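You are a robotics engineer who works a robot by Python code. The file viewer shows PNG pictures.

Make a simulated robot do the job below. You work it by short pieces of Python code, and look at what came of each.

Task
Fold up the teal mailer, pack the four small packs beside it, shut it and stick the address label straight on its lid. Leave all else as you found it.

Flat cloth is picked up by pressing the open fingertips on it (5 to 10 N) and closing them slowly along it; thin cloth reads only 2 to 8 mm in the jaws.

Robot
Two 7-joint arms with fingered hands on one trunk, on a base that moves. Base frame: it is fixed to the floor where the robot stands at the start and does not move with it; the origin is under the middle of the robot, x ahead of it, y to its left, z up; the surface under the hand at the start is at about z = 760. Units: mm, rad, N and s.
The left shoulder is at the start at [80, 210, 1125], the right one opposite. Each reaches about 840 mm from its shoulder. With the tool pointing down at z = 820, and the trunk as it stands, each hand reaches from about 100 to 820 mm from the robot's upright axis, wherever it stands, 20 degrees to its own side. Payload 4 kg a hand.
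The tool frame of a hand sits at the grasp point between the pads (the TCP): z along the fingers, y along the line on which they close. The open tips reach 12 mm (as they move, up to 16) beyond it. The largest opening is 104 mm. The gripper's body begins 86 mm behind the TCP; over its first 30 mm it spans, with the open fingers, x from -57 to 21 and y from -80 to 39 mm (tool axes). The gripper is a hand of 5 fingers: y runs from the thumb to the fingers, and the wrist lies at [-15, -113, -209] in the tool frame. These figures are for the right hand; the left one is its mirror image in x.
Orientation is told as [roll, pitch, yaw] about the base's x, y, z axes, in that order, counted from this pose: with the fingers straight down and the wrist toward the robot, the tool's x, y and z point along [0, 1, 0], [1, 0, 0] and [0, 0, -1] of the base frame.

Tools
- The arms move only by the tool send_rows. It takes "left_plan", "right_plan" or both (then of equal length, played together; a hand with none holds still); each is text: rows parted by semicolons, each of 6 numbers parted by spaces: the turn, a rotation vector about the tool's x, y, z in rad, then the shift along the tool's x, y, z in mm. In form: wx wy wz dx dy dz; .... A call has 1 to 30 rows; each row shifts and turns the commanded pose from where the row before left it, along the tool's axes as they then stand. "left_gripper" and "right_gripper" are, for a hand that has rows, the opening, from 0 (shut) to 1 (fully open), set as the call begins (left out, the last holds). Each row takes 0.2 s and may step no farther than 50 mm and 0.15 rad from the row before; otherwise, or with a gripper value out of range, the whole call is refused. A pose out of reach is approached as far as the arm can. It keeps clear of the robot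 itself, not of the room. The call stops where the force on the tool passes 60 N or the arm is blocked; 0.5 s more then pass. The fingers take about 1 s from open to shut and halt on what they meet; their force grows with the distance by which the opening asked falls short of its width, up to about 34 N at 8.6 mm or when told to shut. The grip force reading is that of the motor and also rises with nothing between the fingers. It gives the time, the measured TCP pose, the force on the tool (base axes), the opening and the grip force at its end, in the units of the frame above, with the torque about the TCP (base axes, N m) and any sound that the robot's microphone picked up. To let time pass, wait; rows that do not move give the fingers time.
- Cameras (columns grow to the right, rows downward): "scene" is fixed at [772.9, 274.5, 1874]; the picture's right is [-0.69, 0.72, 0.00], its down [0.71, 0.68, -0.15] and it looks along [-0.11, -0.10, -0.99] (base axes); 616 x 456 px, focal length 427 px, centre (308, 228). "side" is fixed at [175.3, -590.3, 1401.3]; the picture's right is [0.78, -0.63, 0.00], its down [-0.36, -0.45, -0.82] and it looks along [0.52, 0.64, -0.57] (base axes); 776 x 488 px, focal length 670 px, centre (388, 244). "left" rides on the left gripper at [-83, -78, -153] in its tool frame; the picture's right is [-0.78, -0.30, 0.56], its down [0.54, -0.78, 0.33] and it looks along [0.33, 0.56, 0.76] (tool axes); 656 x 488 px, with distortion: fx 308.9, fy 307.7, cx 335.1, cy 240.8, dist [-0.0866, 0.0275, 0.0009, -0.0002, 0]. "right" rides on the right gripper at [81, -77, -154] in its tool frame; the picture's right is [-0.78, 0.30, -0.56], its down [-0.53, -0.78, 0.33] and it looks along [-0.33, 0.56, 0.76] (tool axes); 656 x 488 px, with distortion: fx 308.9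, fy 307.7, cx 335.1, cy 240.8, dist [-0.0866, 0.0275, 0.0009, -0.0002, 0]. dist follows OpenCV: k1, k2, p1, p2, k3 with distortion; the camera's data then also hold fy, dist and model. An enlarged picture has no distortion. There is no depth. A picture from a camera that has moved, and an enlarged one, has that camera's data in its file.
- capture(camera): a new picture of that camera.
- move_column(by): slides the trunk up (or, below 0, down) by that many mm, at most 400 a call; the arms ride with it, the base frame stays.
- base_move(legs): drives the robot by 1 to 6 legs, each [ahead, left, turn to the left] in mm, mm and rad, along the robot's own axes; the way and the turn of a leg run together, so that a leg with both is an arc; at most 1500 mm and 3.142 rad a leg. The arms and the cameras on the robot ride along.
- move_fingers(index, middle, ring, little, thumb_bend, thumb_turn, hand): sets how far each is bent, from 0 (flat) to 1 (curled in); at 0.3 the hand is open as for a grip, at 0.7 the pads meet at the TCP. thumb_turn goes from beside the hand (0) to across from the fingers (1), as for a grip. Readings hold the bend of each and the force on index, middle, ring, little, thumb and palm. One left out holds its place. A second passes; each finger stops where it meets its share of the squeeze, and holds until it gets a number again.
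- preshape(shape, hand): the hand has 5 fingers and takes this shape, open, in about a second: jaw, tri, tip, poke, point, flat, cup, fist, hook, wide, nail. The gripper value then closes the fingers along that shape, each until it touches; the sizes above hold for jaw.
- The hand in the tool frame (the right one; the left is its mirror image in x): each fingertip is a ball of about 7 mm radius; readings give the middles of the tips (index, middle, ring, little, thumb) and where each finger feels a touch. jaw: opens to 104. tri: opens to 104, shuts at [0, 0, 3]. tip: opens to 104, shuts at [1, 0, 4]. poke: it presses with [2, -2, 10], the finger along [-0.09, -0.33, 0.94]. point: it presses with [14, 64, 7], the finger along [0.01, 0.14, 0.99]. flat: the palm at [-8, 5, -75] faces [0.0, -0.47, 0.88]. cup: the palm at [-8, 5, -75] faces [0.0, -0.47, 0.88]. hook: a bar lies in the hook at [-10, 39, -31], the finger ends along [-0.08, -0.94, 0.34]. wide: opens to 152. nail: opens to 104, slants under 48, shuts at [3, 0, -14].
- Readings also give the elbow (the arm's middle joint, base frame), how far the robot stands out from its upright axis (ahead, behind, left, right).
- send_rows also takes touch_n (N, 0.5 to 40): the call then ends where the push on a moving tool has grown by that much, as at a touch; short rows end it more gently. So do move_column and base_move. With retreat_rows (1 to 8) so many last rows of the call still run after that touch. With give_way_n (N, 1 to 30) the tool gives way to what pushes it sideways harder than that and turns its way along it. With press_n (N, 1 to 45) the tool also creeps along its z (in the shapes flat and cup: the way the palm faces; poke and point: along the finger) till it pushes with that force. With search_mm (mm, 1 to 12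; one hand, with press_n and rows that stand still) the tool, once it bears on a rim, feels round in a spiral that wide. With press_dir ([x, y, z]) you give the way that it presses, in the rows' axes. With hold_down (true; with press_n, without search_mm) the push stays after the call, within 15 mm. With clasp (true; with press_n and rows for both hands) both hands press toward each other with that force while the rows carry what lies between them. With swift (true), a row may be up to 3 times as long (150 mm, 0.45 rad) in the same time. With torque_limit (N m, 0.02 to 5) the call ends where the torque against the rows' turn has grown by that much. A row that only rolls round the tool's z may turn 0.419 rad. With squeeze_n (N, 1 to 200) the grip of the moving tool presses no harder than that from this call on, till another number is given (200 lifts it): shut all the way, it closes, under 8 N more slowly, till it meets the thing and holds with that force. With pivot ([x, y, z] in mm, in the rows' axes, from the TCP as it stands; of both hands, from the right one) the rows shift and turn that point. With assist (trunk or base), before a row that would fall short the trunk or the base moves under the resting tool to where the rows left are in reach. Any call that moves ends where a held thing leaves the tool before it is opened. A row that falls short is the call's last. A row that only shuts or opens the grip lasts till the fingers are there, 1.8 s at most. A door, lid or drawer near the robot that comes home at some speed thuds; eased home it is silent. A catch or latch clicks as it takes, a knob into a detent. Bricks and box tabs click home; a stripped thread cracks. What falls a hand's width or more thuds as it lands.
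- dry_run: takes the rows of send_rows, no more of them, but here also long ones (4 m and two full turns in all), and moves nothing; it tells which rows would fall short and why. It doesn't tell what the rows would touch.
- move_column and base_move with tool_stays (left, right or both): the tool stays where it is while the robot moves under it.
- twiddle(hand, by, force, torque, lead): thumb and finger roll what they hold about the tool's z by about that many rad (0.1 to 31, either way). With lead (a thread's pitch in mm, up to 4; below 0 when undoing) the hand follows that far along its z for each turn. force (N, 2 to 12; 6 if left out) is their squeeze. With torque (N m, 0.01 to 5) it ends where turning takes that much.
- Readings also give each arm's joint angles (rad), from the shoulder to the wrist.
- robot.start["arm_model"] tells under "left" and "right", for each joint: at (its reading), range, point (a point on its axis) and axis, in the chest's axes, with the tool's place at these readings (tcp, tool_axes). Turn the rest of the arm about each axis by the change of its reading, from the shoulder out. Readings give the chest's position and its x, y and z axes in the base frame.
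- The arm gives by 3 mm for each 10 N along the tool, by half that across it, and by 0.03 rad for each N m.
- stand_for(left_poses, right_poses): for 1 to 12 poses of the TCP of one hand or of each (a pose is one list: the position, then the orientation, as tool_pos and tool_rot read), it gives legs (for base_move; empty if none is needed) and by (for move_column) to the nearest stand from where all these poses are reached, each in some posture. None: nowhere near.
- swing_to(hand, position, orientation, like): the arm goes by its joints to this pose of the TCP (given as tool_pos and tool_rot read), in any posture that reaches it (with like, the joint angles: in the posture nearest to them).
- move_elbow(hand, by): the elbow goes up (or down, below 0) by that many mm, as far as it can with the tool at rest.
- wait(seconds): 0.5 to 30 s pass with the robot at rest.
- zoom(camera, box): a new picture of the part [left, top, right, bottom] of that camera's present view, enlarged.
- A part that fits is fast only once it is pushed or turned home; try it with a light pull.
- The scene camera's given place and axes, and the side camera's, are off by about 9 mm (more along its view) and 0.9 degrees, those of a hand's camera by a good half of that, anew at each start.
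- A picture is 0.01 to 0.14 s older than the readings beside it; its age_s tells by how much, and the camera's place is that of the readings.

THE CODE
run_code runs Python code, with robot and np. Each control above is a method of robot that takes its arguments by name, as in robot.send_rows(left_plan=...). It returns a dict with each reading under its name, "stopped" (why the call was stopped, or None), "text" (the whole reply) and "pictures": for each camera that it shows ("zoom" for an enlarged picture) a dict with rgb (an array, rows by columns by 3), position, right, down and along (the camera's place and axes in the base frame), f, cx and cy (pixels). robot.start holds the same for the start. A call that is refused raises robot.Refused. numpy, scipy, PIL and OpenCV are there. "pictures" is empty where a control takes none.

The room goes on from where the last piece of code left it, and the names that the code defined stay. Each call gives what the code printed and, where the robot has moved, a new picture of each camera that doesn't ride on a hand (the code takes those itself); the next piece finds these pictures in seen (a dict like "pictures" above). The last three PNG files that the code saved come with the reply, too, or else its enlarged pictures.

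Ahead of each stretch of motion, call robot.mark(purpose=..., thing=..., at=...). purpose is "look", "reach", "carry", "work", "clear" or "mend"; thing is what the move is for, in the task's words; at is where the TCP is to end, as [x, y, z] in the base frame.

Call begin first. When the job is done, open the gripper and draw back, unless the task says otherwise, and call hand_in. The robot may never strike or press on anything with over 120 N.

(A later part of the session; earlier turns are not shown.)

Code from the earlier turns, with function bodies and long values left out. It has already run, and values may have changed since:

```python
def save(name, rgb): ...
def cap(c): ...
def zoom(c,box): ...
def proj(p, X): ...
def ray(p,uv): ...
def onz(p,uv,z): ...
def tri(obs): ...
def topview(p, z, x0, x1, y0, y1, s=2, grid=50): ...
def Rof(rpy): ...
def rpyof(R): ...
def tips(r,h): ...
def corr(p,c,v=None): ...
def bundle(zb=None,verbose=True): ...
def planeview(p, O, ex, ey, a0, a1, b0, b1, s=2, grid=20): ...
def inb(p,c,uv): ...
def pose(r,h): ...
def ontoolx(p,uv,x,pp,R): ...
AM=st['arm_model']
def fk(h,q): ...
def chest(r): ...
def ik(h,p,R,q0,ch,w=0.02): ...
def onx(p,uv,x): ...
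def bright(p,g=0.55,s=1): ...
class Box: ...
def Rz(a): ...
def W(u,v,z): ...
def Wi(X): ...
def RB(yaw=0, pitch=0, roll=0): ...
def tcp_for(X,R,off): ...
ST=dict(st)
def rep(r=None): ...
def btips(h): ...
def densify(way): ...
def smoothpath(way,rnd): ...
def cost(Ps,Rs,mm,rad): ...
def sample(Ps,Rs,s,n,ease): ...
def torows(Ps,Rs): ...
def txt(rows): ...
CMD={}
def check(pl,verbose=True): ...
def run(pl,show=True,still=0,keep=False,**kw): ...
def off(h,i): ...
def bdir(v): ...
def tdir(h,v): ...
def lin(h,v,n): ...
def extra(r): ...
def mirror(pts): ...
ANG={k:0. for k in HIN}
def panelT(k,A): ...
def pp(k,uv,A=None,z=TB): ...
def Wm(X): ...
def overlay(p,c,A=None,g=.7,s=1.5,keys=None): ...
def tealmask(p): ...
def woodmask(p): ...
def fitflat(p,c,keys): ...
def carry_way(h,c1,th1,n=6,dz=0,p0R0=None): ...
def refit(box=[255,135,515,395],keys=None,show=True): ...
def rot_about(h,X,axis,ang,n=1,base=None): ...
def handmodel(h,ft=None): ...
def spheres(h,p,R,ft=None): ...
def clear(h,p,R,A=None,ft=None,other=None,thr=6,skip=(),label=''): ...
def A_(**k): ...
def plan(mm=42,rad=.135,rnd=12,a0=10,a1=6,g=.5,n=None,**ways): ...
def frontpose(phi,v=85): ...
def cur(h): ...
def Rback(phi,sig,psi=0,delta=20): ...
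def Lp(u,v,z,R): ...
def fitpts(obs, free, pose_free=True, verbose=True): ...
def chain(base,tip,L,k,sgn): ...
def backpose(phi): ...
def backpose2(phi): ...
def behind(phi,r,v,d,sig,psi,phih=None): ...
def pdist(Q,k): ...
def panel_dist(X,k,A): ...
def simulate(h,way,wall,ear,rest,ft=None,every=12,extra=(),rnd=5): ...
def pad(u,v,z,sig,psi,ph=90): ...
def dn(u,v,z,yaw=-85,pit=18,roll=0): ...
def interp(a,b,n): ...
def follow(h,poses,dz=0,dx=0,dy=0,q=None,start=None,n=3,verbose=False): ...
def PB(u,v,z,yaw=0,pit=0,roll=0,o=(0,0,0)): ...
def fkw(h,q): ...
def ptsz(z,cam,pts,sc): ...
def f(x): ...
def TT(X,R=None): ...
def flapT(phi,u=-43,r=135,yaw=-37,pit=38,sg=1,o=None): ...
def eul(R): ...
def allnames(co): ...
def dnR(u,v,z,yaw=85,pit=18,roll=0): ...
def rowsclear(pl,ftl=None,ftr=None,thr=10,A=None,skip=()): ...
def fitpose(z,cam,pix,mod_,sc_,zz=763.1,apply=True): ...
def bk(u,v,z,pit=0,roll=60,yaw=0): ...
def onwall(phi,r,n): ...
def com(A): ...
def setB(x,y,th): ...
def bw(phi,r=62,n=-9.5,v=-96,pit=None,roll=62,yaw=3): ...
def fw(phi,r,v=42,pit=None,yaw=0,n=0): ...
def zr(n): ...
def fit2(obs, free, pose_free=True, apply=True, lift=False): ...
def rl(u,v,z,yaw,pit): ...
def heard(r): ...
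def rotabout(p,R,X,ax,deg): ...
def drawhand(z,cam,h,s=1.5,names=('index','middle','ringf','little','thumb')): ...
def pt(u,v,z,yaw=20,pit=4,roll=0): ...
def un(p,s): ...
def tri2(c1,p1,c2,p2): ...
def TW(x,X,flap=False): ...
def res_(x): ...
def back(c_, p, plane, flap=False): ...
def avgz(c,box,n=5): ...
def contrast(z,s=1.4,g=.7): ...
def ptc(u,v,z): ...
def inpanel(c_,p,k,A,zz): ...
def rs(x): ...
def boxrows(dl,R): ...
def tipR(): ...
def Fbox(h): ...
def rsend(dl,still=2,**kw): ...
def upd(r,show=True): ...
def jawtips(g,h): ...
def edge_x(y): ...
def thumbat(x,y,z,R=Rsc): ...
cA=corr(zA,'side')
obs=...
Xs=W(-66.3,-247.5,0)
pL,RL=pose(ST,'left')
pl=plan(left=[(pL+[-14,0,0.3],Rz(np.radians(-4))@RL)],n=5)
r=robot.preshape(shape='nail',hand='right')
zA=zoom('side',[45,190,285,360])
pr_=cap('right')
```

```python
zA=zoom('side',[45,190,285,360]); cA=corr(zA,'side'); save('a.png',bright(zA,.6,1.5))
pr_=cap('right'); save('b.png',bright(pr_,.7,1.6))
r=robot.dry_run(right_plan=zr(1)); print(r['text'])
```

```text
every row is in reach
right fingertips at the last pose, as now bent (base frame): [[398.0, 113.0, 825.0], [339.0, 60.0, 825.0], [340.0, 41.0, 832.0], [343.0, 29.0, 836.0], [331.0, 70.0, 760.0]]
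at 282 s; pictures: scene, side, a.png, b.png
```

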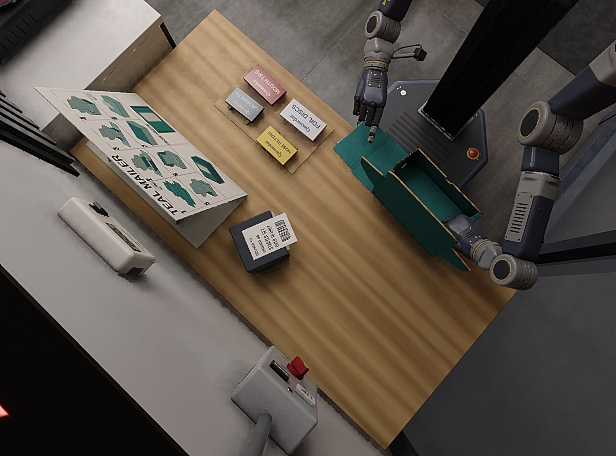

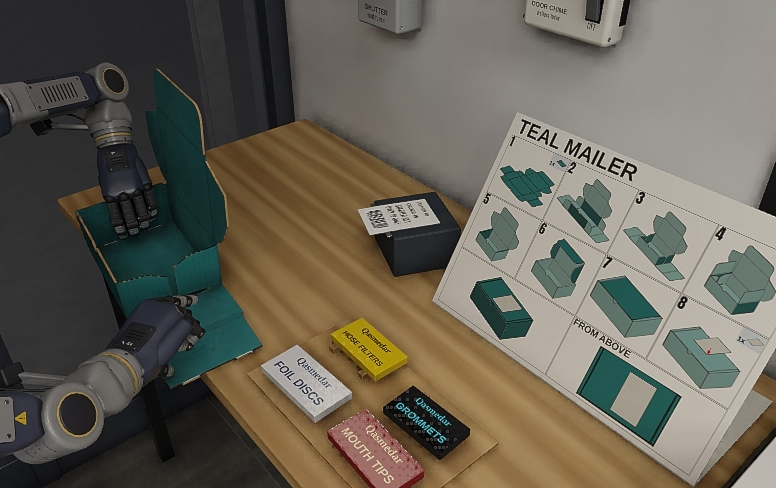

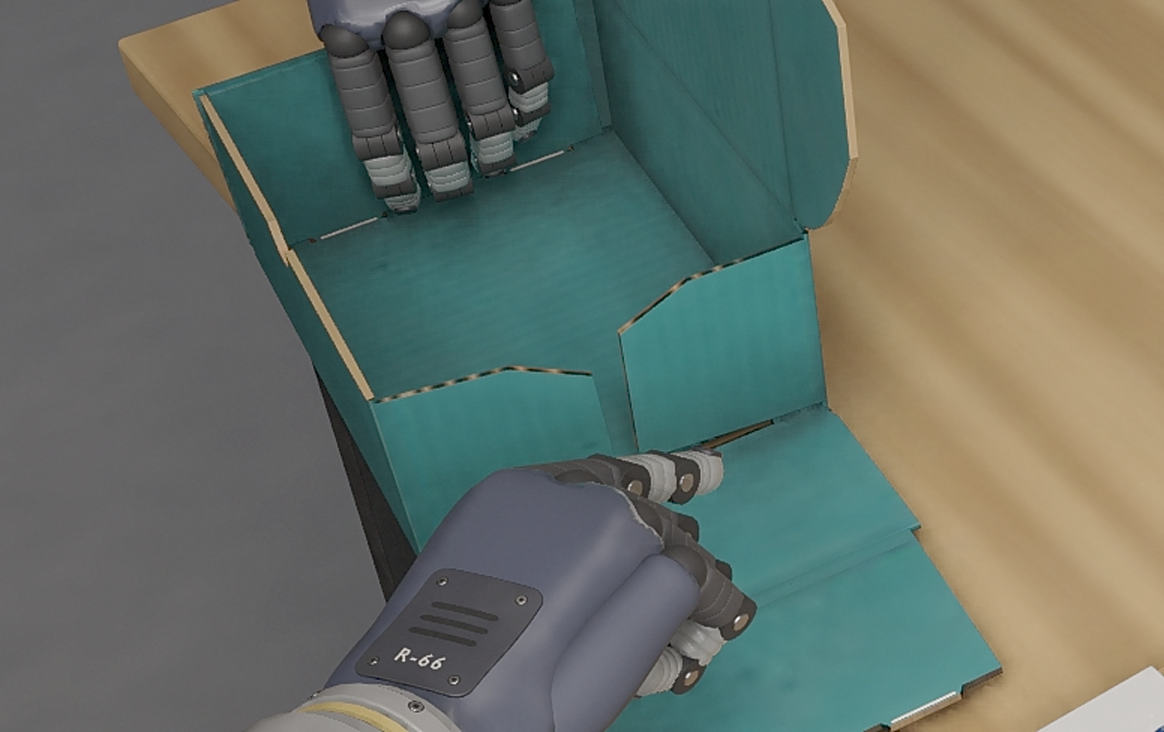

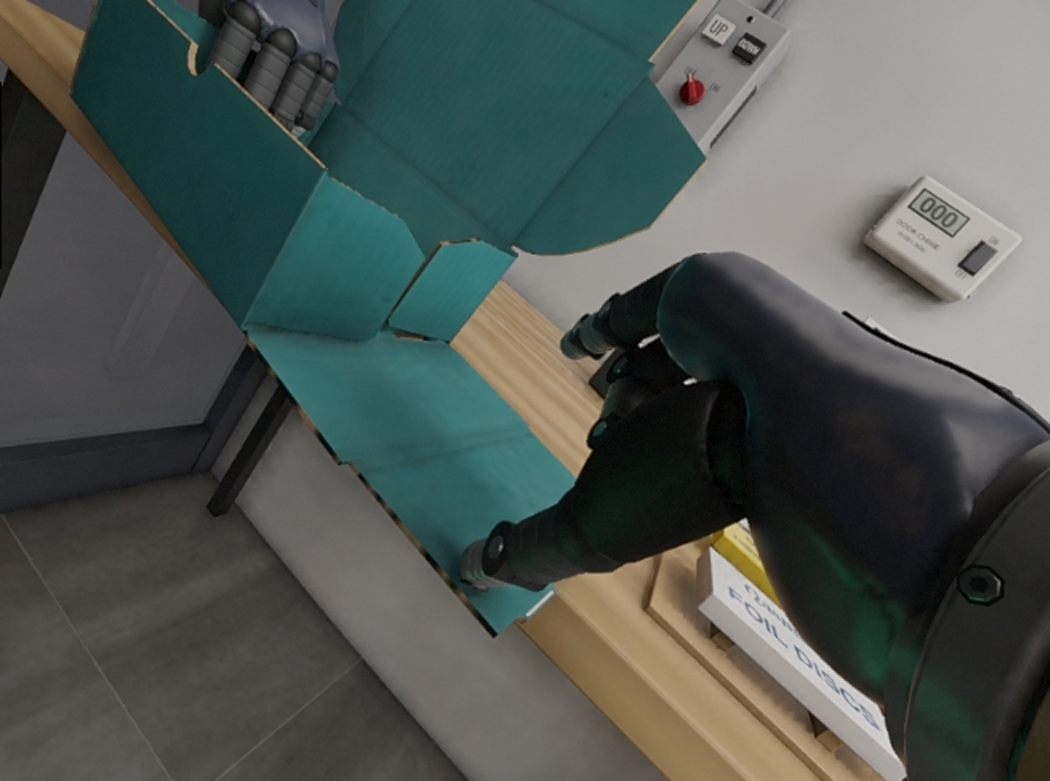

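```python
CMD.clear(); setB(408,320,-8)
pc=np.array([360.,84.9,793.1]); Rc=RB(42,38); CMD['right']=(pc,Rc)
Rsc=RB(37,38)
pl=plan(right=[(pc+[-3,0,13],Rc),thumbat(300,78,792,Rsc),thumbat(296,80,770,Rsc)],a0=14)
robot.mark(purpose='mend',thing='right side flap of the teal mailer (thumb came down on it; take it off and in front of the edge)',at=[float(x) for x in pl['right'][0][-1]])
r=run(pl,right_gripper=0.38); heard(r); print(ST['right_fingertips'])
zA=zoom('side',[45,200,285,390]); cA=corr(zA,'side'); save('a.png',bright(zA,.6,1.5))
pr_=cap('right'); save('b.png',bright(pr_,.7,1.6))
```

```text
t 283.3 stopped: None
  * left_touch [[-4.8, 7.5, 4.2], [10.2, 3.3, 2.7], [26.0, 1.6, 0.1], None, [2.2, -4.0, 1.7]]
  * right joints allow a turn about the tool's z of [0.698, -3.142]
  left tcp [417.4 430.5 775.4] box [ -6.1 110.7  14.9] rpy [  -0.3    0.1 -105.1] F(box) [0.1 0.  0.9] w 4.4 ff [19.6, 7.9, 3.1, 0.0, 30.4, 0.0] 
      q [ 0.16  0.37  0.41  1.02  0.31 -1.82 -2.33] elbow [199.4, 386.2, 1026.5]
  right tcp [324.3  94.1 774.6] box [ -51.4 -235.4   14.1] rpy [  0.7 -38.2  29. ] F(box) [1.8 0.3 0. ] w 41.6 ff [0.0, 0.1, 0.0, 0.1, 0.0, 0.0] 
      q [-0.18 -0.6  -0.02  1.34 -0.55  0.63  0.37] elbow [-72.7, -70.0, 1077.2]
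[[1.4, 27.2, -13.7], [-9.1, -3.5, -47.2], [-25.7, -6.9, -56.4], [-37.9, -8.3, -62.7], [2.0, -28.2, -15.7]]
at 283 s; pictures: scene, side, a.png, b.png
```

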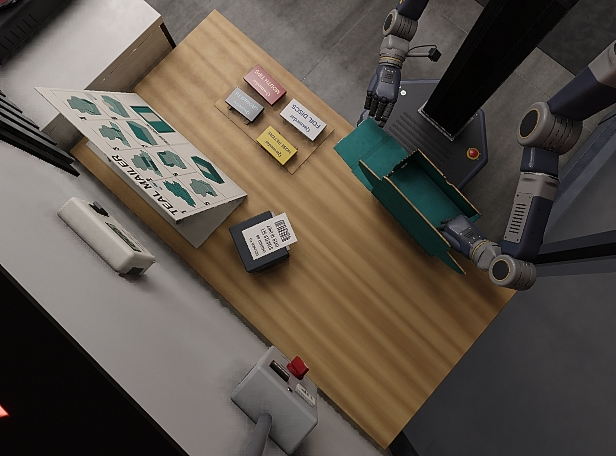

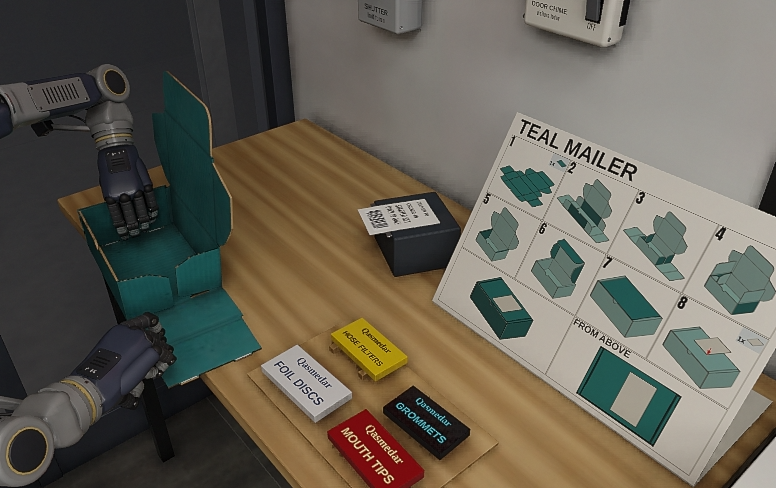

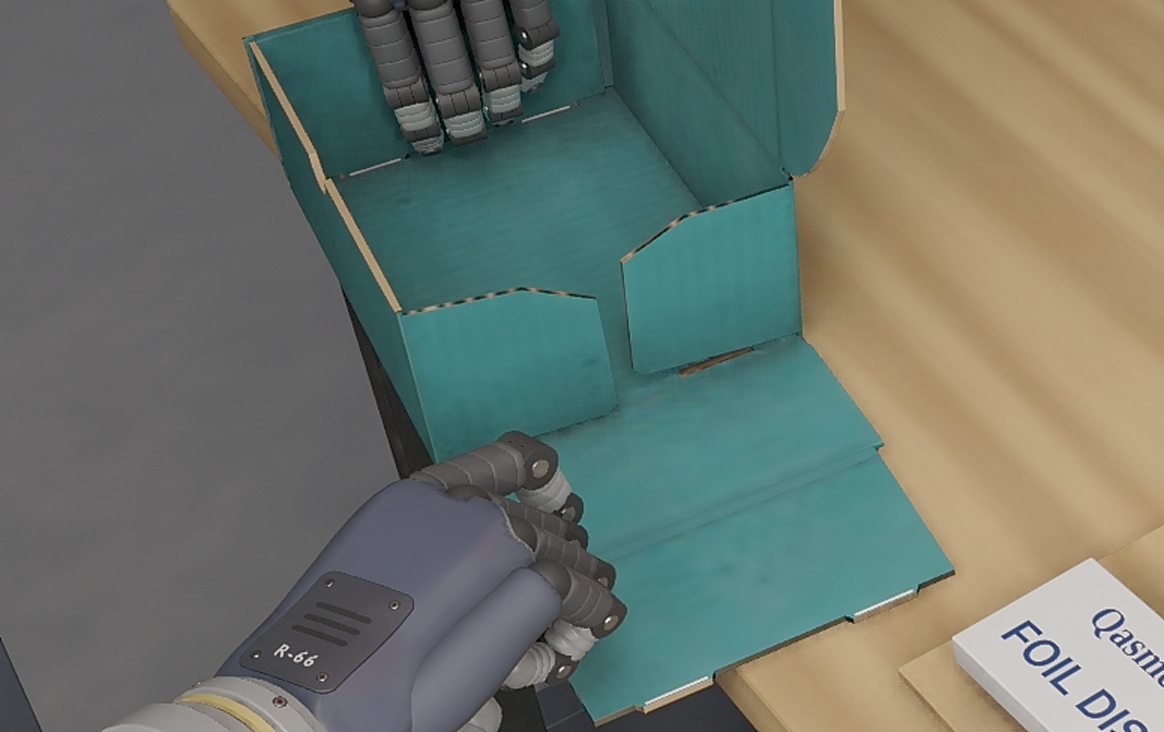

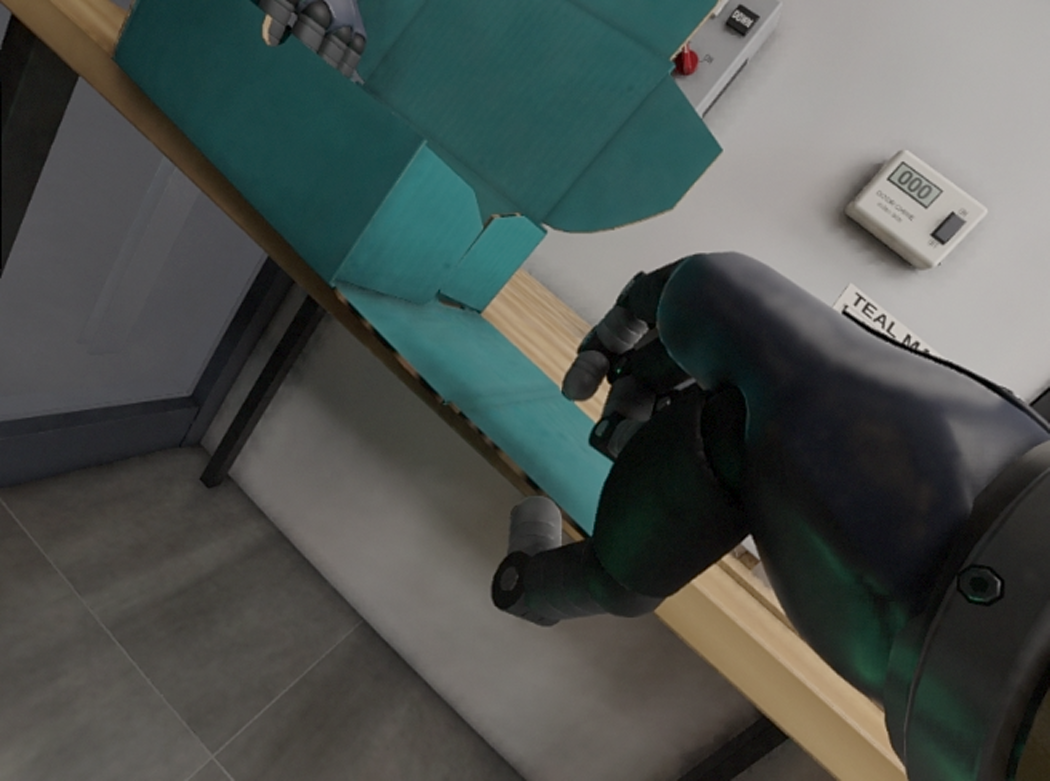

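```python
obs=[(cA,(883,442),1.5,'oR',(73,-188),2.7),(cA,(955,570),1.5,'iR',(65.8,-268),2.7),(cA,(594,720),1.5,'iR',(-65.8,-268),2.7),(cA,(682,376),1.5,'base',(23.8,-108),2.7),(cA,(803,336),1.5,'oR',(73,-112.5),2.7),
(cA,(290,187),1.5,'base',(-72.5,111.5),1.2),(cA,(398,313),1.5,'front',(-146.3,-110),0),(cA,(325,181),1.5,'front',(-146.3,-11),0),(cA,(250,43),1.5,'front',(-146.3,110),0),
(cA,(597,298),1.5,'efR',(-129.6,-176.2),0),(cA,(523,291),1.5,'efR',(-142.5,-151.2),0),
(cA,(623,263),1.5,'ebR',(129.6,-176.2),0),(cA,(687,217),1.5,'ebR',(142.5,-151.2),0),(cA,(643,375),1.5,'ebR',(74.5,-172.5),0),(cA,(791,184),1.5,'ebR',(145.5,-110),0)]
fit2(obs,['front','back','efR','ebR'])
Xs=W(-66.3,-247.5,0); print('flap edge',Xs.round(1),'table edge',edge_x(Xs[1])); print(eul(pose(ST,'left')[1]),btips('left'),btips('right')[[0,4]])
oTr=np.array([2.0,-28.2,-15.7])
print([round(edge_x(W(0,v,0)[1])-W(0,v,0)[0]) for v in (112,50,0,-112,-250)])
```

```text
pose [414.3 317.7  -4.7] {'front': np.float64(91.9), 'back': np.float64(84.8), 'efR': np.float64(85.5), 'ebR': np.float64(91.3)} res [0.8 0.4 0.4 0.4 1.1 1.3 0.6 0.5 0.3 0.9 0.8 0.8 0.5 1.2 0.3]
flap edge [327.8  76.6 760.4] table edge 376.776267237269
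[-100.   -0.   -0.] [[-14.  102.5  11. ]
 [  2.9 103.1  12.6]
 [ 19.1 102.1  14.1]
 [ 34.1 100.1  27.2]
 [ -3.5 120.2  13.2]] [[ -61.2 -222.1   41.8]
 [ -98.7 -246.5    9.1]]
[-57, -50, -44, -32, -17]
at 283 s; pictures: none, as the robot has not moved
```

```python
def fT(phi,u=-43,r=135,yaw=37,pit=38): return flapT(phi,u,r,yaw,pit,-1,oTr)
def thumbat(x,y,z,R=None): 
    R=RB(37,38) if R is None else R
    return (np.array([x,y,z])-R@oTr,R)
Xu=W(-43,-247.5,0)
wayR=[thumbat(301,79,752),thumbat(Xu[0],Xu[1],750)]
wayL=[PB(6,104,24,-96,-3),PB(7,103,17,-96,-3)]
plR=plan(right=wayR,n=8); plL=plan(left=wayL,n=6)
pl={'right':plR['right'],'left':([plL['left'][0][0]]*2+list(plL['left'][0]),[plL['left'][1][0]]*2+list(plL['left'][1]))}
check(pl); rowsclear(pl,ftl=jawtips(1,'left'),thr=6)
arc=[fT(a) for a in (0,15,30,45,60,75,88)]
print(follow('right',wayR+arc,verbose=True)[0])
for a,P_ in zip((0,15,30,45,60,75,88),arc):
    A=dict(ANG); A['oR']=a; clear('right',*P_,A=A,thr=8,label=str(a),other=wayL[-1])
```

```text
right 8 rows; max err 0.0 0.0 elbow ymax -73.0 wrist ymax -27.0 elbow zmin 1045.0 q end [-0.32 -0.41  0.11  1.2  -0.63  0.6   0.49]
left 8 rows; max err 0.0 0.0 elbow ymax 392.0 wrist ymax 535.0 elbow zmin 1024.0 q end [ 0.2   0.35  0.25  1.06  0.4  -1.75 -2.19]
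every row is in reach
left fingertips at the last pose, as now bent (base frame): [[422.0, 410.0, 773.0], [438.0, 410.0, 774.0], [454.0, 408.0, 777.0], [469.0, 406.0, 790.0], [431.0, 427.0, 776.0]]
right fingertips at the last pose, as now bent (base frame): [[388.0, 97.0, 782.0], [356.0, 65.0, 789.0], [357.0, 47.0, 794.0], [359.0, 34.0, 798.0], [350.0, 74.0, 749.0]]
0 r [ -71. -230.   14.] hands 276 (index-middle) {}
0 l [ -6. 113.  15.] hands 254 (middle-index) {'index_tip/base': 2, 'middle_tip/base': 1, 'ringf_tip/base': 5, 'palm/sL': 4, 'palm/iL': 4, 'index_tip/table': 5, 'middle_tip/table': 3, 'thumb_tip/table': 5}
1 r [ -69. -230.    8.] hands 274 (index-middle) {}
1 l [ -6. 113.  15.] hands 252 (middle-index) {'index_tip/base': 2, 'middle_tip/base': 1, 'ringf_tip/base': 5, 'palm/sL': 4, 'palm/iL': 4, 'index_tip/table': 5, 'middle_tip/table': 3, 'thumb_tip/table': 5}
2 r [ -62. -230.    0.] hands 273 (index-middle) {}
2 l [ -6. 113.  15.] hands 250 (middle-index) {'index_tip/base': 2, 'middle_tip/base': 1, 'ringf_tip/base': 5, 'palm/sL': 4, 'palm/iL': 4, 'index_tip/table': 5, 'middle_tip/table': 3, 'thumb_tip/table': 5}
3 r [ -50. -230.   -4.] hands 269 (index-middle) {'thumb_tip/iR': 5}
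3 l [ -4. 111.  17.] hands 246 (middle-index) {'index_tip/base': 3, 'middle_tip/base': 2, 'ringf_tip/base': 6, 'index_tip/table': 6, 'middle_tip/table': 5}
4 r [ -39. -230.   -5.] hands 266 (index-middle) {'thumb/iR': 4, 'thumb_tip/iR': 1}
4 l [ -1. 109.  18.] hands 243 (ringf-index) {'index_tip/base': 4, 'middle_tip/base': 3, 'middle_tip/table': 6}
5 r [ -31. -230.   -5.] hands 264 (index-middle) {'thumb/iR': 3, 'thumb_tip/iR': 2}
5 l [  1. 107.  20.] hands 241 (ringf-index) {'index_tip/base': 5, 'middle_tip/base': 4}
6 r [ -25. -230.   -5.] hands 262 (index-middle) {'thumb/iR': 2, 'thumb_tip/iR': 2}
6 l [  3. 106.  20.] hands 239 (ringf-index) {'index_tip/base': 4, 'middle_tip/base': 3, 'middle_tip/table': 6}
7 r [ -20. -230.   -5.] hands 260 (index-middle) {'thumb/iR': -1, 'thumb_tip/iR': 2}
7 l [  5. 104.  19.] hands 237 (ringf-index) {'index_tip/base': 3, 'middle_tip/base': 2, 'ringf_tip/base': 6, 'index_tip/table': 6, 'middle_tip/table': 5}
8 r [ -16. -230.   -5.] hands 258 (index-middle) {'thumb/iR': -4, 'thumb_tip/iR': 2}
8 l [  7. 103.  17.] hands 236 (ringf-index) {'index_tip/base': 1, 'middle_tip/base': 0, 'ringf_tip/base': 4, 'wrist/dL': 5, 'index_tip/table': 4, 'middle_tip/table': 3}
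(0, -30, 2, np.float64(0.62)) [-0.23 -0.53  0.02  1.25 -0.57  0.66  0.39] [ -56.  -79. 1064.] [152. -35. 852.]
(0, -36, 2, np.float64(0.74)) [-0.32 -0.41  0.11  1.2  -0.63  0.6   0.49] [ -23.  -81. 1045.] [202. -39. 850.]
(0, -39, 2, np.float64(0.74)) [-0.33 -0.42  0.11  1.22 -0.63  0.59  0.5 ] [ -24.  -83. 1046.] [202. -39. 853.]
(0, -37, 2, np.float64(0.66)) [-0.37 -0.49  0.11  1.39 -0.66  0.49  0.57] [ -40.  -96. 1056.] [203. -37. 888.]
(0, -25, 2, np.float64(0.62)) [-0.41 -0.54  0.09  1.54 -0.67  0.38  0.62] [ -48. -106. 1064.] [204. -25. 922.]
(0, -6, 2, np.float64(0.6)) [-0.43 -0.55  0.03  1.66 -0.68  0.26  0.64] [ -51. -112. 1067.] [205.  -6. 951.]
(0, 21, 2, np.float64(0.61)) [-0.42 -0.54 -0.06  1.74 -0.69  0.14  0.63] [ -48. -110. 1065.] [207.  21. 974.]
(0, 52, 2, np.float64(0.65)) [-0.33 -0.5  -0.2   1.76 -0.7   0.04  0.59] [ -42.  -96. 1058.] [210.  52. 990.]
(0, 82, 2, np.float64(0.69)) [-0.18 -0.46 -0.38  1.75 -0.73 -0.01  0.56] [ -38.  -74. 1052.] [213.  82. 996.]
[(0, -30, 2, np.float64(0.62)), (0, -36, 2, np.float64(0.74)), (0, -39, 2, np.float64(0.74)), (0, -37, 2, np.float64(0.66)), (0, -25, 2, np.float64(0.62)), (0, -6, 2, np.float64(0.6)), (0, 21, 2, np.float64(0.61)), (0, 52, 2, np.float64(0.65)), (0, 82, 2, np.float64(0.69))]
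0 hands 258 (index-middle) {'thumb/iR': -6, 'thumb_tip/iR': -1}
15 hands 258 (index-middle) {'thumb/iR': -2, 'thumb_tip/iR': -1}
30 hands 252 (index-middle) {'thumb/iR': 3, 'thumb_tip/iR': -1}
45 hands 238 (index-middle) {'middle/iR': 8, 'ringf/iR': 8, 'thumb/iR': 4, 'thumb_tip/iR': -1}
60 hands 217 (index-palm) {'middle/iR': 3, 'middle_tip/iR': 7, 'thumb/iR': 4, 'thumb_tip/iR': -1}
75 hands 192 (index-palm) {'middle/iR': 3, 'thumb/iR': 4, 'thumb_tip/iR': -1}
88 hands 166 (index-palm) {'middle/iR': 5, 'thumb/iR': 4, 'thumb_tip/iR': -1}
at 283 s; pictures: scene, side
```

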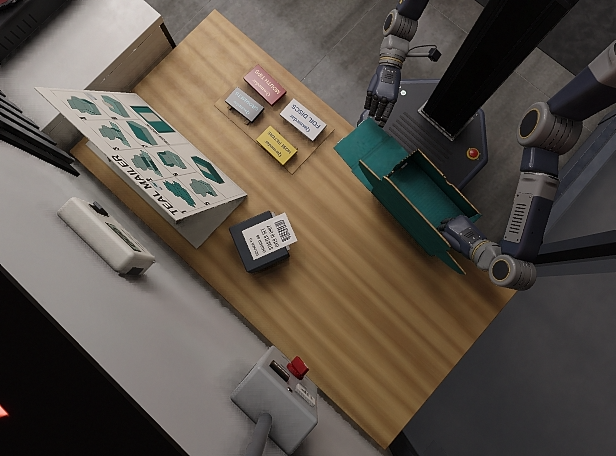

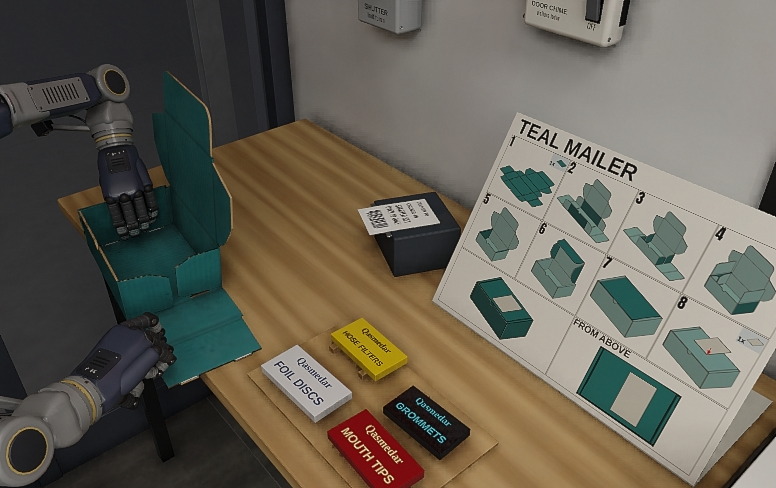

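```python
Xu=W(-49,-247.5,0)
pL,RL=pose(ST,'left')
robot.mark(purpose='reach',thing='floor of the teal mailer (to hold it down) and its right side flap',at=[float(x) for x in PB(2,103,14,-96,-3)[0]])
pR,RR=pose(ST,'right'); w0=thumbat(301,79,752)
plR=plan(right=[w0],n=3)
pl={'right':plR['right'],'left':([pL,pL,pL+[0,0,4],pL+[0,0,9]],[RL]*4)}
print(len(plR['right'][0]))
r=run(pl,show=False,left_gripper=0.14,keep=True); print(r['stopped'])
pl=plan(left=[PB(1,105,25,-96,-3),PB(2,103,17,-96,-3)],right=[thumbat(Xu[0],Xu[1],749)],n=6)
r=run(pl,left_gripper=1.0); heard(r)
pr_=cap('right'); save('b.png',overlay(pr_,'right',s=1.6))
print(btips('left'),btips('right')[[0,4]])
```

```text
4
None
t 286.1 stopped: None
  * left_touch [None, [9.0, 62.6, 12.3], None, None, None]
  * left joints allow a turn about the tool's z of [1.222, -4.712]
  * right joints allow a turn about the tool's z of [0.873, -2.967]
  left tcp [424.5 419.8 777.9] box [  1.7 102.6  17.4] rpy [  -0.1    2.9 -100.9] F(box) [0.3 0.  1.3] w 98.4 ff [0.1, 1.1, 0.0, 0.0, 0.0, 0.0] 
      q [ 0.1   0.34  0.41  1.09  0.34 -1.77 -2.22] elbow [190.2, 380.3, 1025.1]
  right tcp [371.4  89.8 754.2] box [ -23.9 -230.7   -6.2] rpy [ -0.3 -37.8  32.2] F(box) [-0.   0.3  0.1] w 39.9 ff [0.0, 0.0, 0.0, 0.0, 0.2, 0.1] 
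      q [-0.31 -0.43  0.1   1.21 -0.61  0.62  0.46] elbow [-27.8, -78.9, 1045.6]
[[-10.7  47.   11.2]
 [  6.2  43.3  10.8]
 [ 23.4  41.3  14. ]
 [ 38.6  40.9  33. ]
 [  8.1 161.1  17.9]] [[ -14.3 -221.6   21.2]
 [ -50.7 -248.2  -11.1]]
at 286 s; pictures: scene, side, b.png
```

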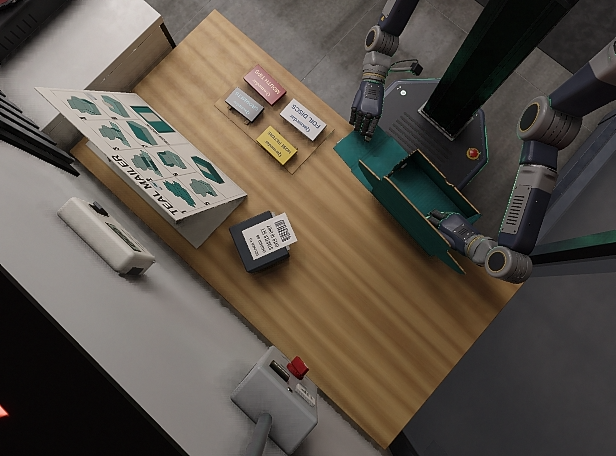

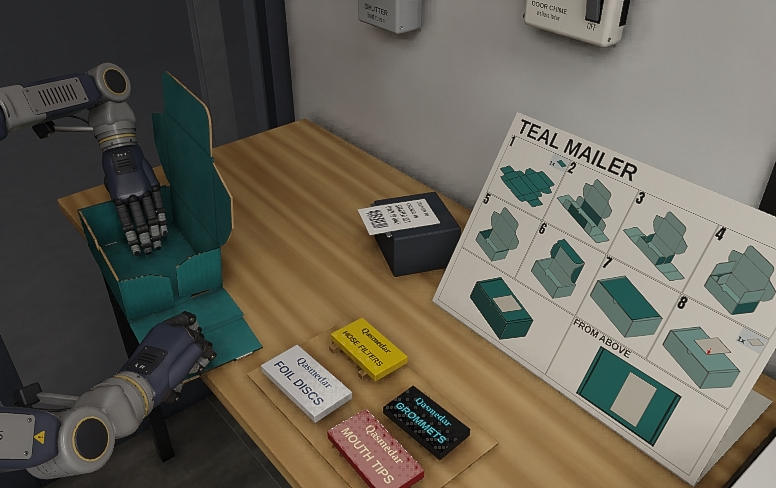

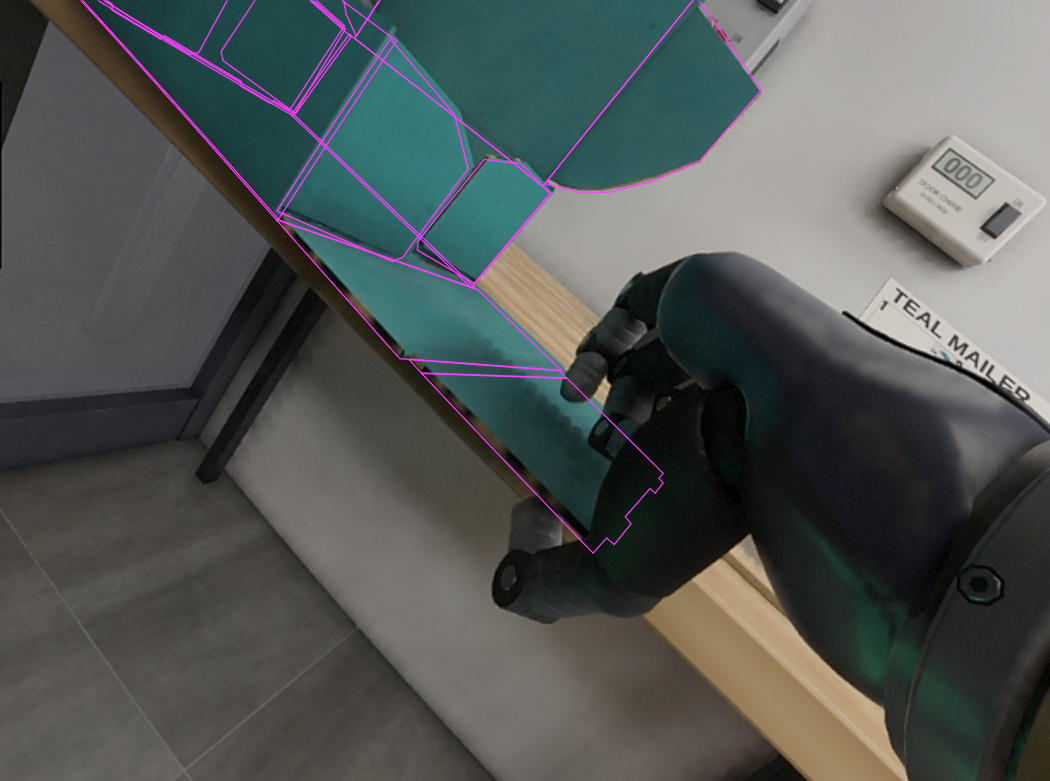

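```python
robot.mark(purpose='work',thing='floor of the teal mailer (hold it down)',at=[float(x) for x in ST['left_tool_pos']])
r=robot.send_rows(left_plan=zr(5),press_n=14,hold_down=True); CMD.clear(); upd(r); print(btips('left'))
if r['stopped'] is None and ST['left_ft_force'][2]>9:
    arc=[fT(0,-49),fT(12,-46),fT(25),fT(40),fT(55),fT(70),fT(80),fT(87)]
    pl=plan(right=arc,mm=26,a0=8,a1=8)
    robot.mark(purpose='work',thing='right side flap of the teal mailer (raise it)',at=[float(x) for x in arc[-1][0]])
    r=run(pl); heard(r)
    zA=zoom('side',[45,150,285,340]); save('a.png',bright(zA,.6,1.5))
    pr_=cap('right'); A=dict(ANG); A['oR']=87; save('b.png',overlay(pr_,'right',A=A,s=1.6))
```

```text
t 287.3 stopped: None
  * left_mean force [-0.28, 1.51, 9.99]
  * left_still pressing with 14
  * left_touch [None, [8.8, 62.0, 10.8], None, None, None]
  * right_mean force [0.0, 0.13, 0.07]
  * left joints allow a turn about the tool's z of [1.222, -4.712]
  left tcp [424.8 419.  776.5] box [  2.1 101.8  16. ] rpy [   0.3    1.7 -101.1] F(box) [-0.7  2.8 14.6] w 102.2 ff [0.0, 15.2, 0.1, 0.0, 0.0, 0.0] 
      q [ 0.11  0.35  0.41  1.06  0.34 -1.77 -2.24] elbow [193.9, 383.7, 1027.2]
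  right tcp [370.6  90.  753.2] box [ -24.7 -230.6   -7.2] rpy [ -0.3 -37.8  32.3] F(box) [-0.1 -0.2 -0.8] w 39.9 ff [0.0, 0.0, 0.1, 0.1, 0.1, 0.0] 
      q [-0.3  -0.43  0.09  1.2  -0.6   0.62  0.45] elbow [-26.1, -77.9, 1049.0]
[[-10.6  46.2  11. ]
 [  5.8  41.7  11.7]
 [ 23.5  40.4  14. ]
 [ 37.4  40.3  33.9]
 [  8.7 160.3  15.3]]
t 290.5 stopped: None
  * left_still pressing with 14
  * left_touch [None, [9.3, 62.0, 11.7], None, None, None]
  * right_touch [None, None, None, None, [9.4, -22.9, -8.3]]
  * right joints allow a turn about the tool's z of [0.349, 0.0]
  left tcp [425.  418.7 776.9] box [  2.3 101.5  16.4] rpy [   0.3    1.3 -101.1] F(box) [-1.4  2.  14.7] w 103.2 ff [0.0, 15.0, 0.1, 0.1, 0.1, 0.1] 
      q [ 0.11  0.35  0.41  1.05  0.35 -1.77 -2.24] elbow [196.5, 380.2, 1027.5]
  right tcp [389.2 208.1 901.1] box [ -16.  -111.3  140.6] rpy [  0.2 -38.2  31.7] F(box) [-0.1 -0.   0.4] w 39.9 ff [0.0, 0.1, 0.1, 0.0, 0.8, 0.0] 
      q [-0.18 -0.48 -0.36  1.75 -0.69  0.01  0.52] elbow [-38.1, -74.7, 1055.5]
at 291 s; pictures: scene, side, a.png, b.png
```

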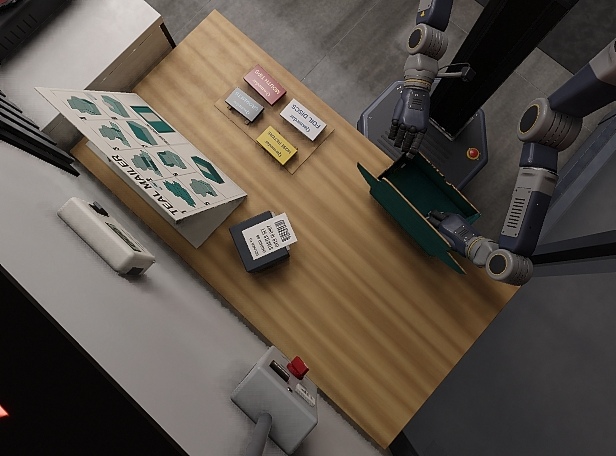

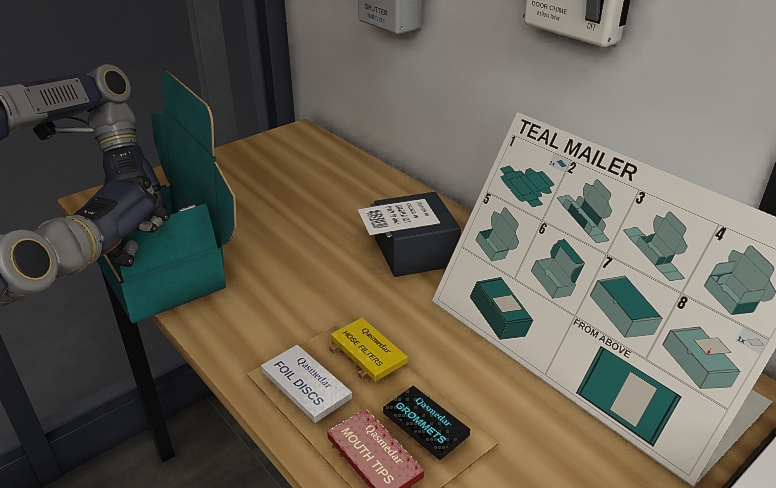

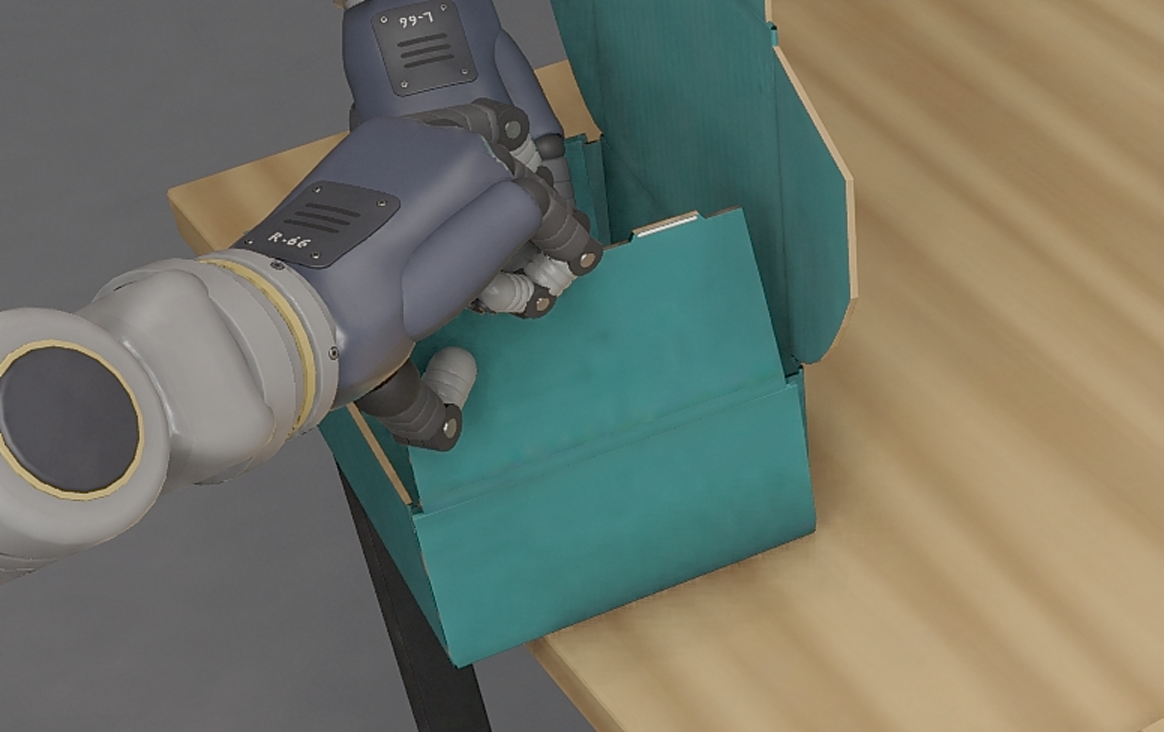

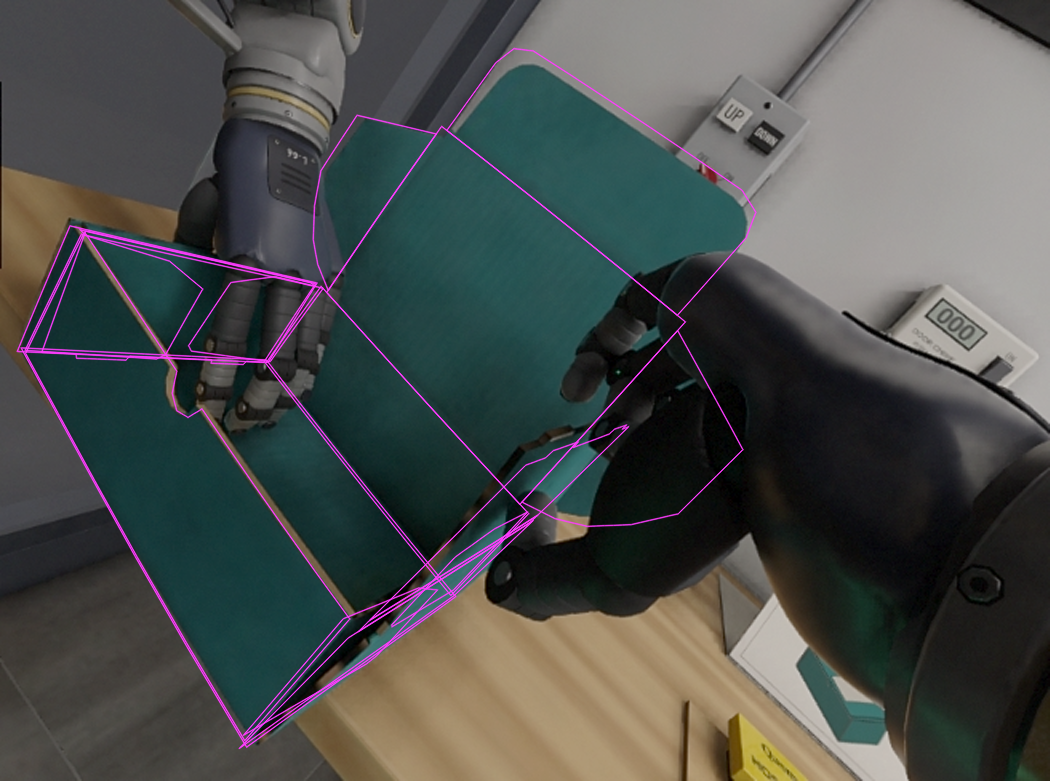

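```python
cA=corr(zA,'side')
obs=[(cA,(456,667),1.5,'oR',(-73,-112.5),0),(cA,(815,532),1.5,'oR',(73,-112.5),0),(cA,(415,516),1.5,'oR',(-73,-188),0),(cA,(797,376),1.5,'oR',(73,-188),0),
(cA,(742,209),1.5,'iR',(65.8,-268),0),(cA,(697,213),1.5,'iR',(50,-271),0),(cA,(632,232),1.5,'iR',(26,-271),0),(cA,(409,503),1.5,'front',(-146.3,-110),0),(cA,(579,138),1.5,'oL',(73,188),0)]
ANG.update(oR=80,sR=10,iR=10); fit2(obs,['oR','iR'],pose_free=False)
oFr=np.array([-11.3,29.5,3.3])
def rr_(u,v,z,yaw,pit): return PB(u,v,z,yaw,pit,0,oFr)
def thb(u,v,z,yaw,pit): return PB(u,v,z,yaw,pit,0,oTr)
out=[thb(-46,-175,131,37,37),thb(-50,-235,128,39,33),thb(-70,-290,125,42,25)]
roll=[rr_(-22,-259,96,42,14),rr_(-20,-216,116,52,17),rr_(-14,-176,131,63,20),rr_(-6,-122,136,73,22),rr_(0,-84,129,82,24),rr_(5,-73,105,87,25),rr_(3,-68.5,87,90,25),rr_(3,-63.5,67.5,90,12),rr_(3,-61.5,47,90,0),PB(-7,-111,17,94,0)]
res,q=follow('right',out+roll,verbose=True)
print(np.array(AM['right']['range']).round(2).tolist())
```

```text
pose [414.3 317.7  -4.7] {'oR': np.float64(85.5), 'iR': np.float64(-4.9)} res [6.9 3.6 6.8 6.8 3.6 3.3 3.4 4.3 2.7]
(0, 65, 2, np.float64(0.62)) [-0.46 -0.53 -0.08  1.8  -0.64  0.03  0.59] [ -43. -117. 1065.] [207.  34. 995.]
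(0, 14, 2, np.float64(0.48)) [-0.85 -0.67  0.26  1.86 -0.54  0.01  0.71] [ -29. -189. 1091.] [ 208.  -26. 1004.]
(0, -43, 2, np.float64(0.26)) [-1.12 -0.89  0.41  1.94 -0.42 -0.05  0.8 ] [  -6. -258. 1139.] [ 204.  -75. 1025.]
(0, -57, 2, np.float64(0.26)) [-1.38 -0.89  0.47  1.93 -0.23 -0.31  0.76] [  52. -278. 1139.] [ 222.  -57. 1028.]
(0, -44, 2, np.float64(0.25)) [-1.57 -0.9   0.57  1.93 -0.07 -0.26  0.63] [  98. -286. 1141.] [ 244.  -44. 1038.]
(0, -34, 1, np.float64(0.03)) [-1.84 -0.96  0.7   1.88  0.16 -0.16  0.5 ] [ 164. -288. 1153.] [ 280.  -34. 1042.]
(1, -2, 1, np.float64(0.03)) [-1.84 -0.7   0.93  1.76  1.23 -0.42 -0.78] [ 145. -239. 1091.] [ 323.   -2. 1040.]
(0, 22, 1, np.float64(0.16)) [-1.71 -0.26  1.21  1.6   1.22 -0.91 -1.23] [ 102. -127. 1026.] [ 363.   22. 1025.]
(0, 27, 1, np.float64(0.46)) [-1.41  0.06  1.24  1.43  1.03 -1.24 -1.53] [  91.  -24. 1014.] [387.  27. 998.]
(0, 30, 1, np.float64(0.6)) [-1.27  0.14  1.17  1.33  0.98 -1.31 -1.64] [ 100.   -3. 1015.] [397.  30. 980.]
(0, 71, 1, np.float64(0.62)) [-1.25  0.19  1.06  1.37  0.69 -1.28 -1.45] [ 106.    9. 1017.] [ 401.   71. 1006.]
(0, 113, 1, np.float64(0.65)) [-1.22  0.26  0.95  1.34  0.41 -1.29 -1.3 ] [ 116.   28. 1021.] [ 404.  113. 1020.]
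(0, 107, 6, np.float64(0.73)) [-1.13  0.25  0.93  1.23  0.45 -1.27 -1.47] [ 121.   25. 1020.] [412.  94. 987.]
[[-1.87, 1.87], [-1.15, 2.16], [-2.57, 2.57], [0.03, 2.57], [-2.86, 2.86], [-2.01, 2.01], [-3.0, 3.0]]
at 291 s; pictures: none, as the robot has not moved
```

```python
ANG.update(oR=82,sR=5,iR=5)
cr=corr(pr_,'right')
obs2=obs+[(cr,(244,745),1.6,'base',(-72.5,-112.5),1.2),(cr,(22,350),1.6,'base',(-72.5,112.5),1.2),(cr,(349,617),1.6,'front',(-146.3,-110),0)]
fit2(obs2,['oR','iR','front'])
save('a.png',overlay(zA,'side',s=1.5,g=.6))
zz=zoom('right',[140,250,400,480]); save('b.png',bright(zz,.55,1.5))
zz=zoom('left',[100,0,400,240]); save('c.png',bright(zz,.55,1.5))
```

```text
pose [416.8 318.3  -3.9] {'oR': np.float64(85.7), 'iR': np.float64(1.1), 'front': np.float64(91.4)} res [2.3 1.2 2.1 3.  0.9 0.6 0.9 0.9 3.3 4.  1.8 0.9]
at 291 s; pictures: a.png, b.png, c.png
```

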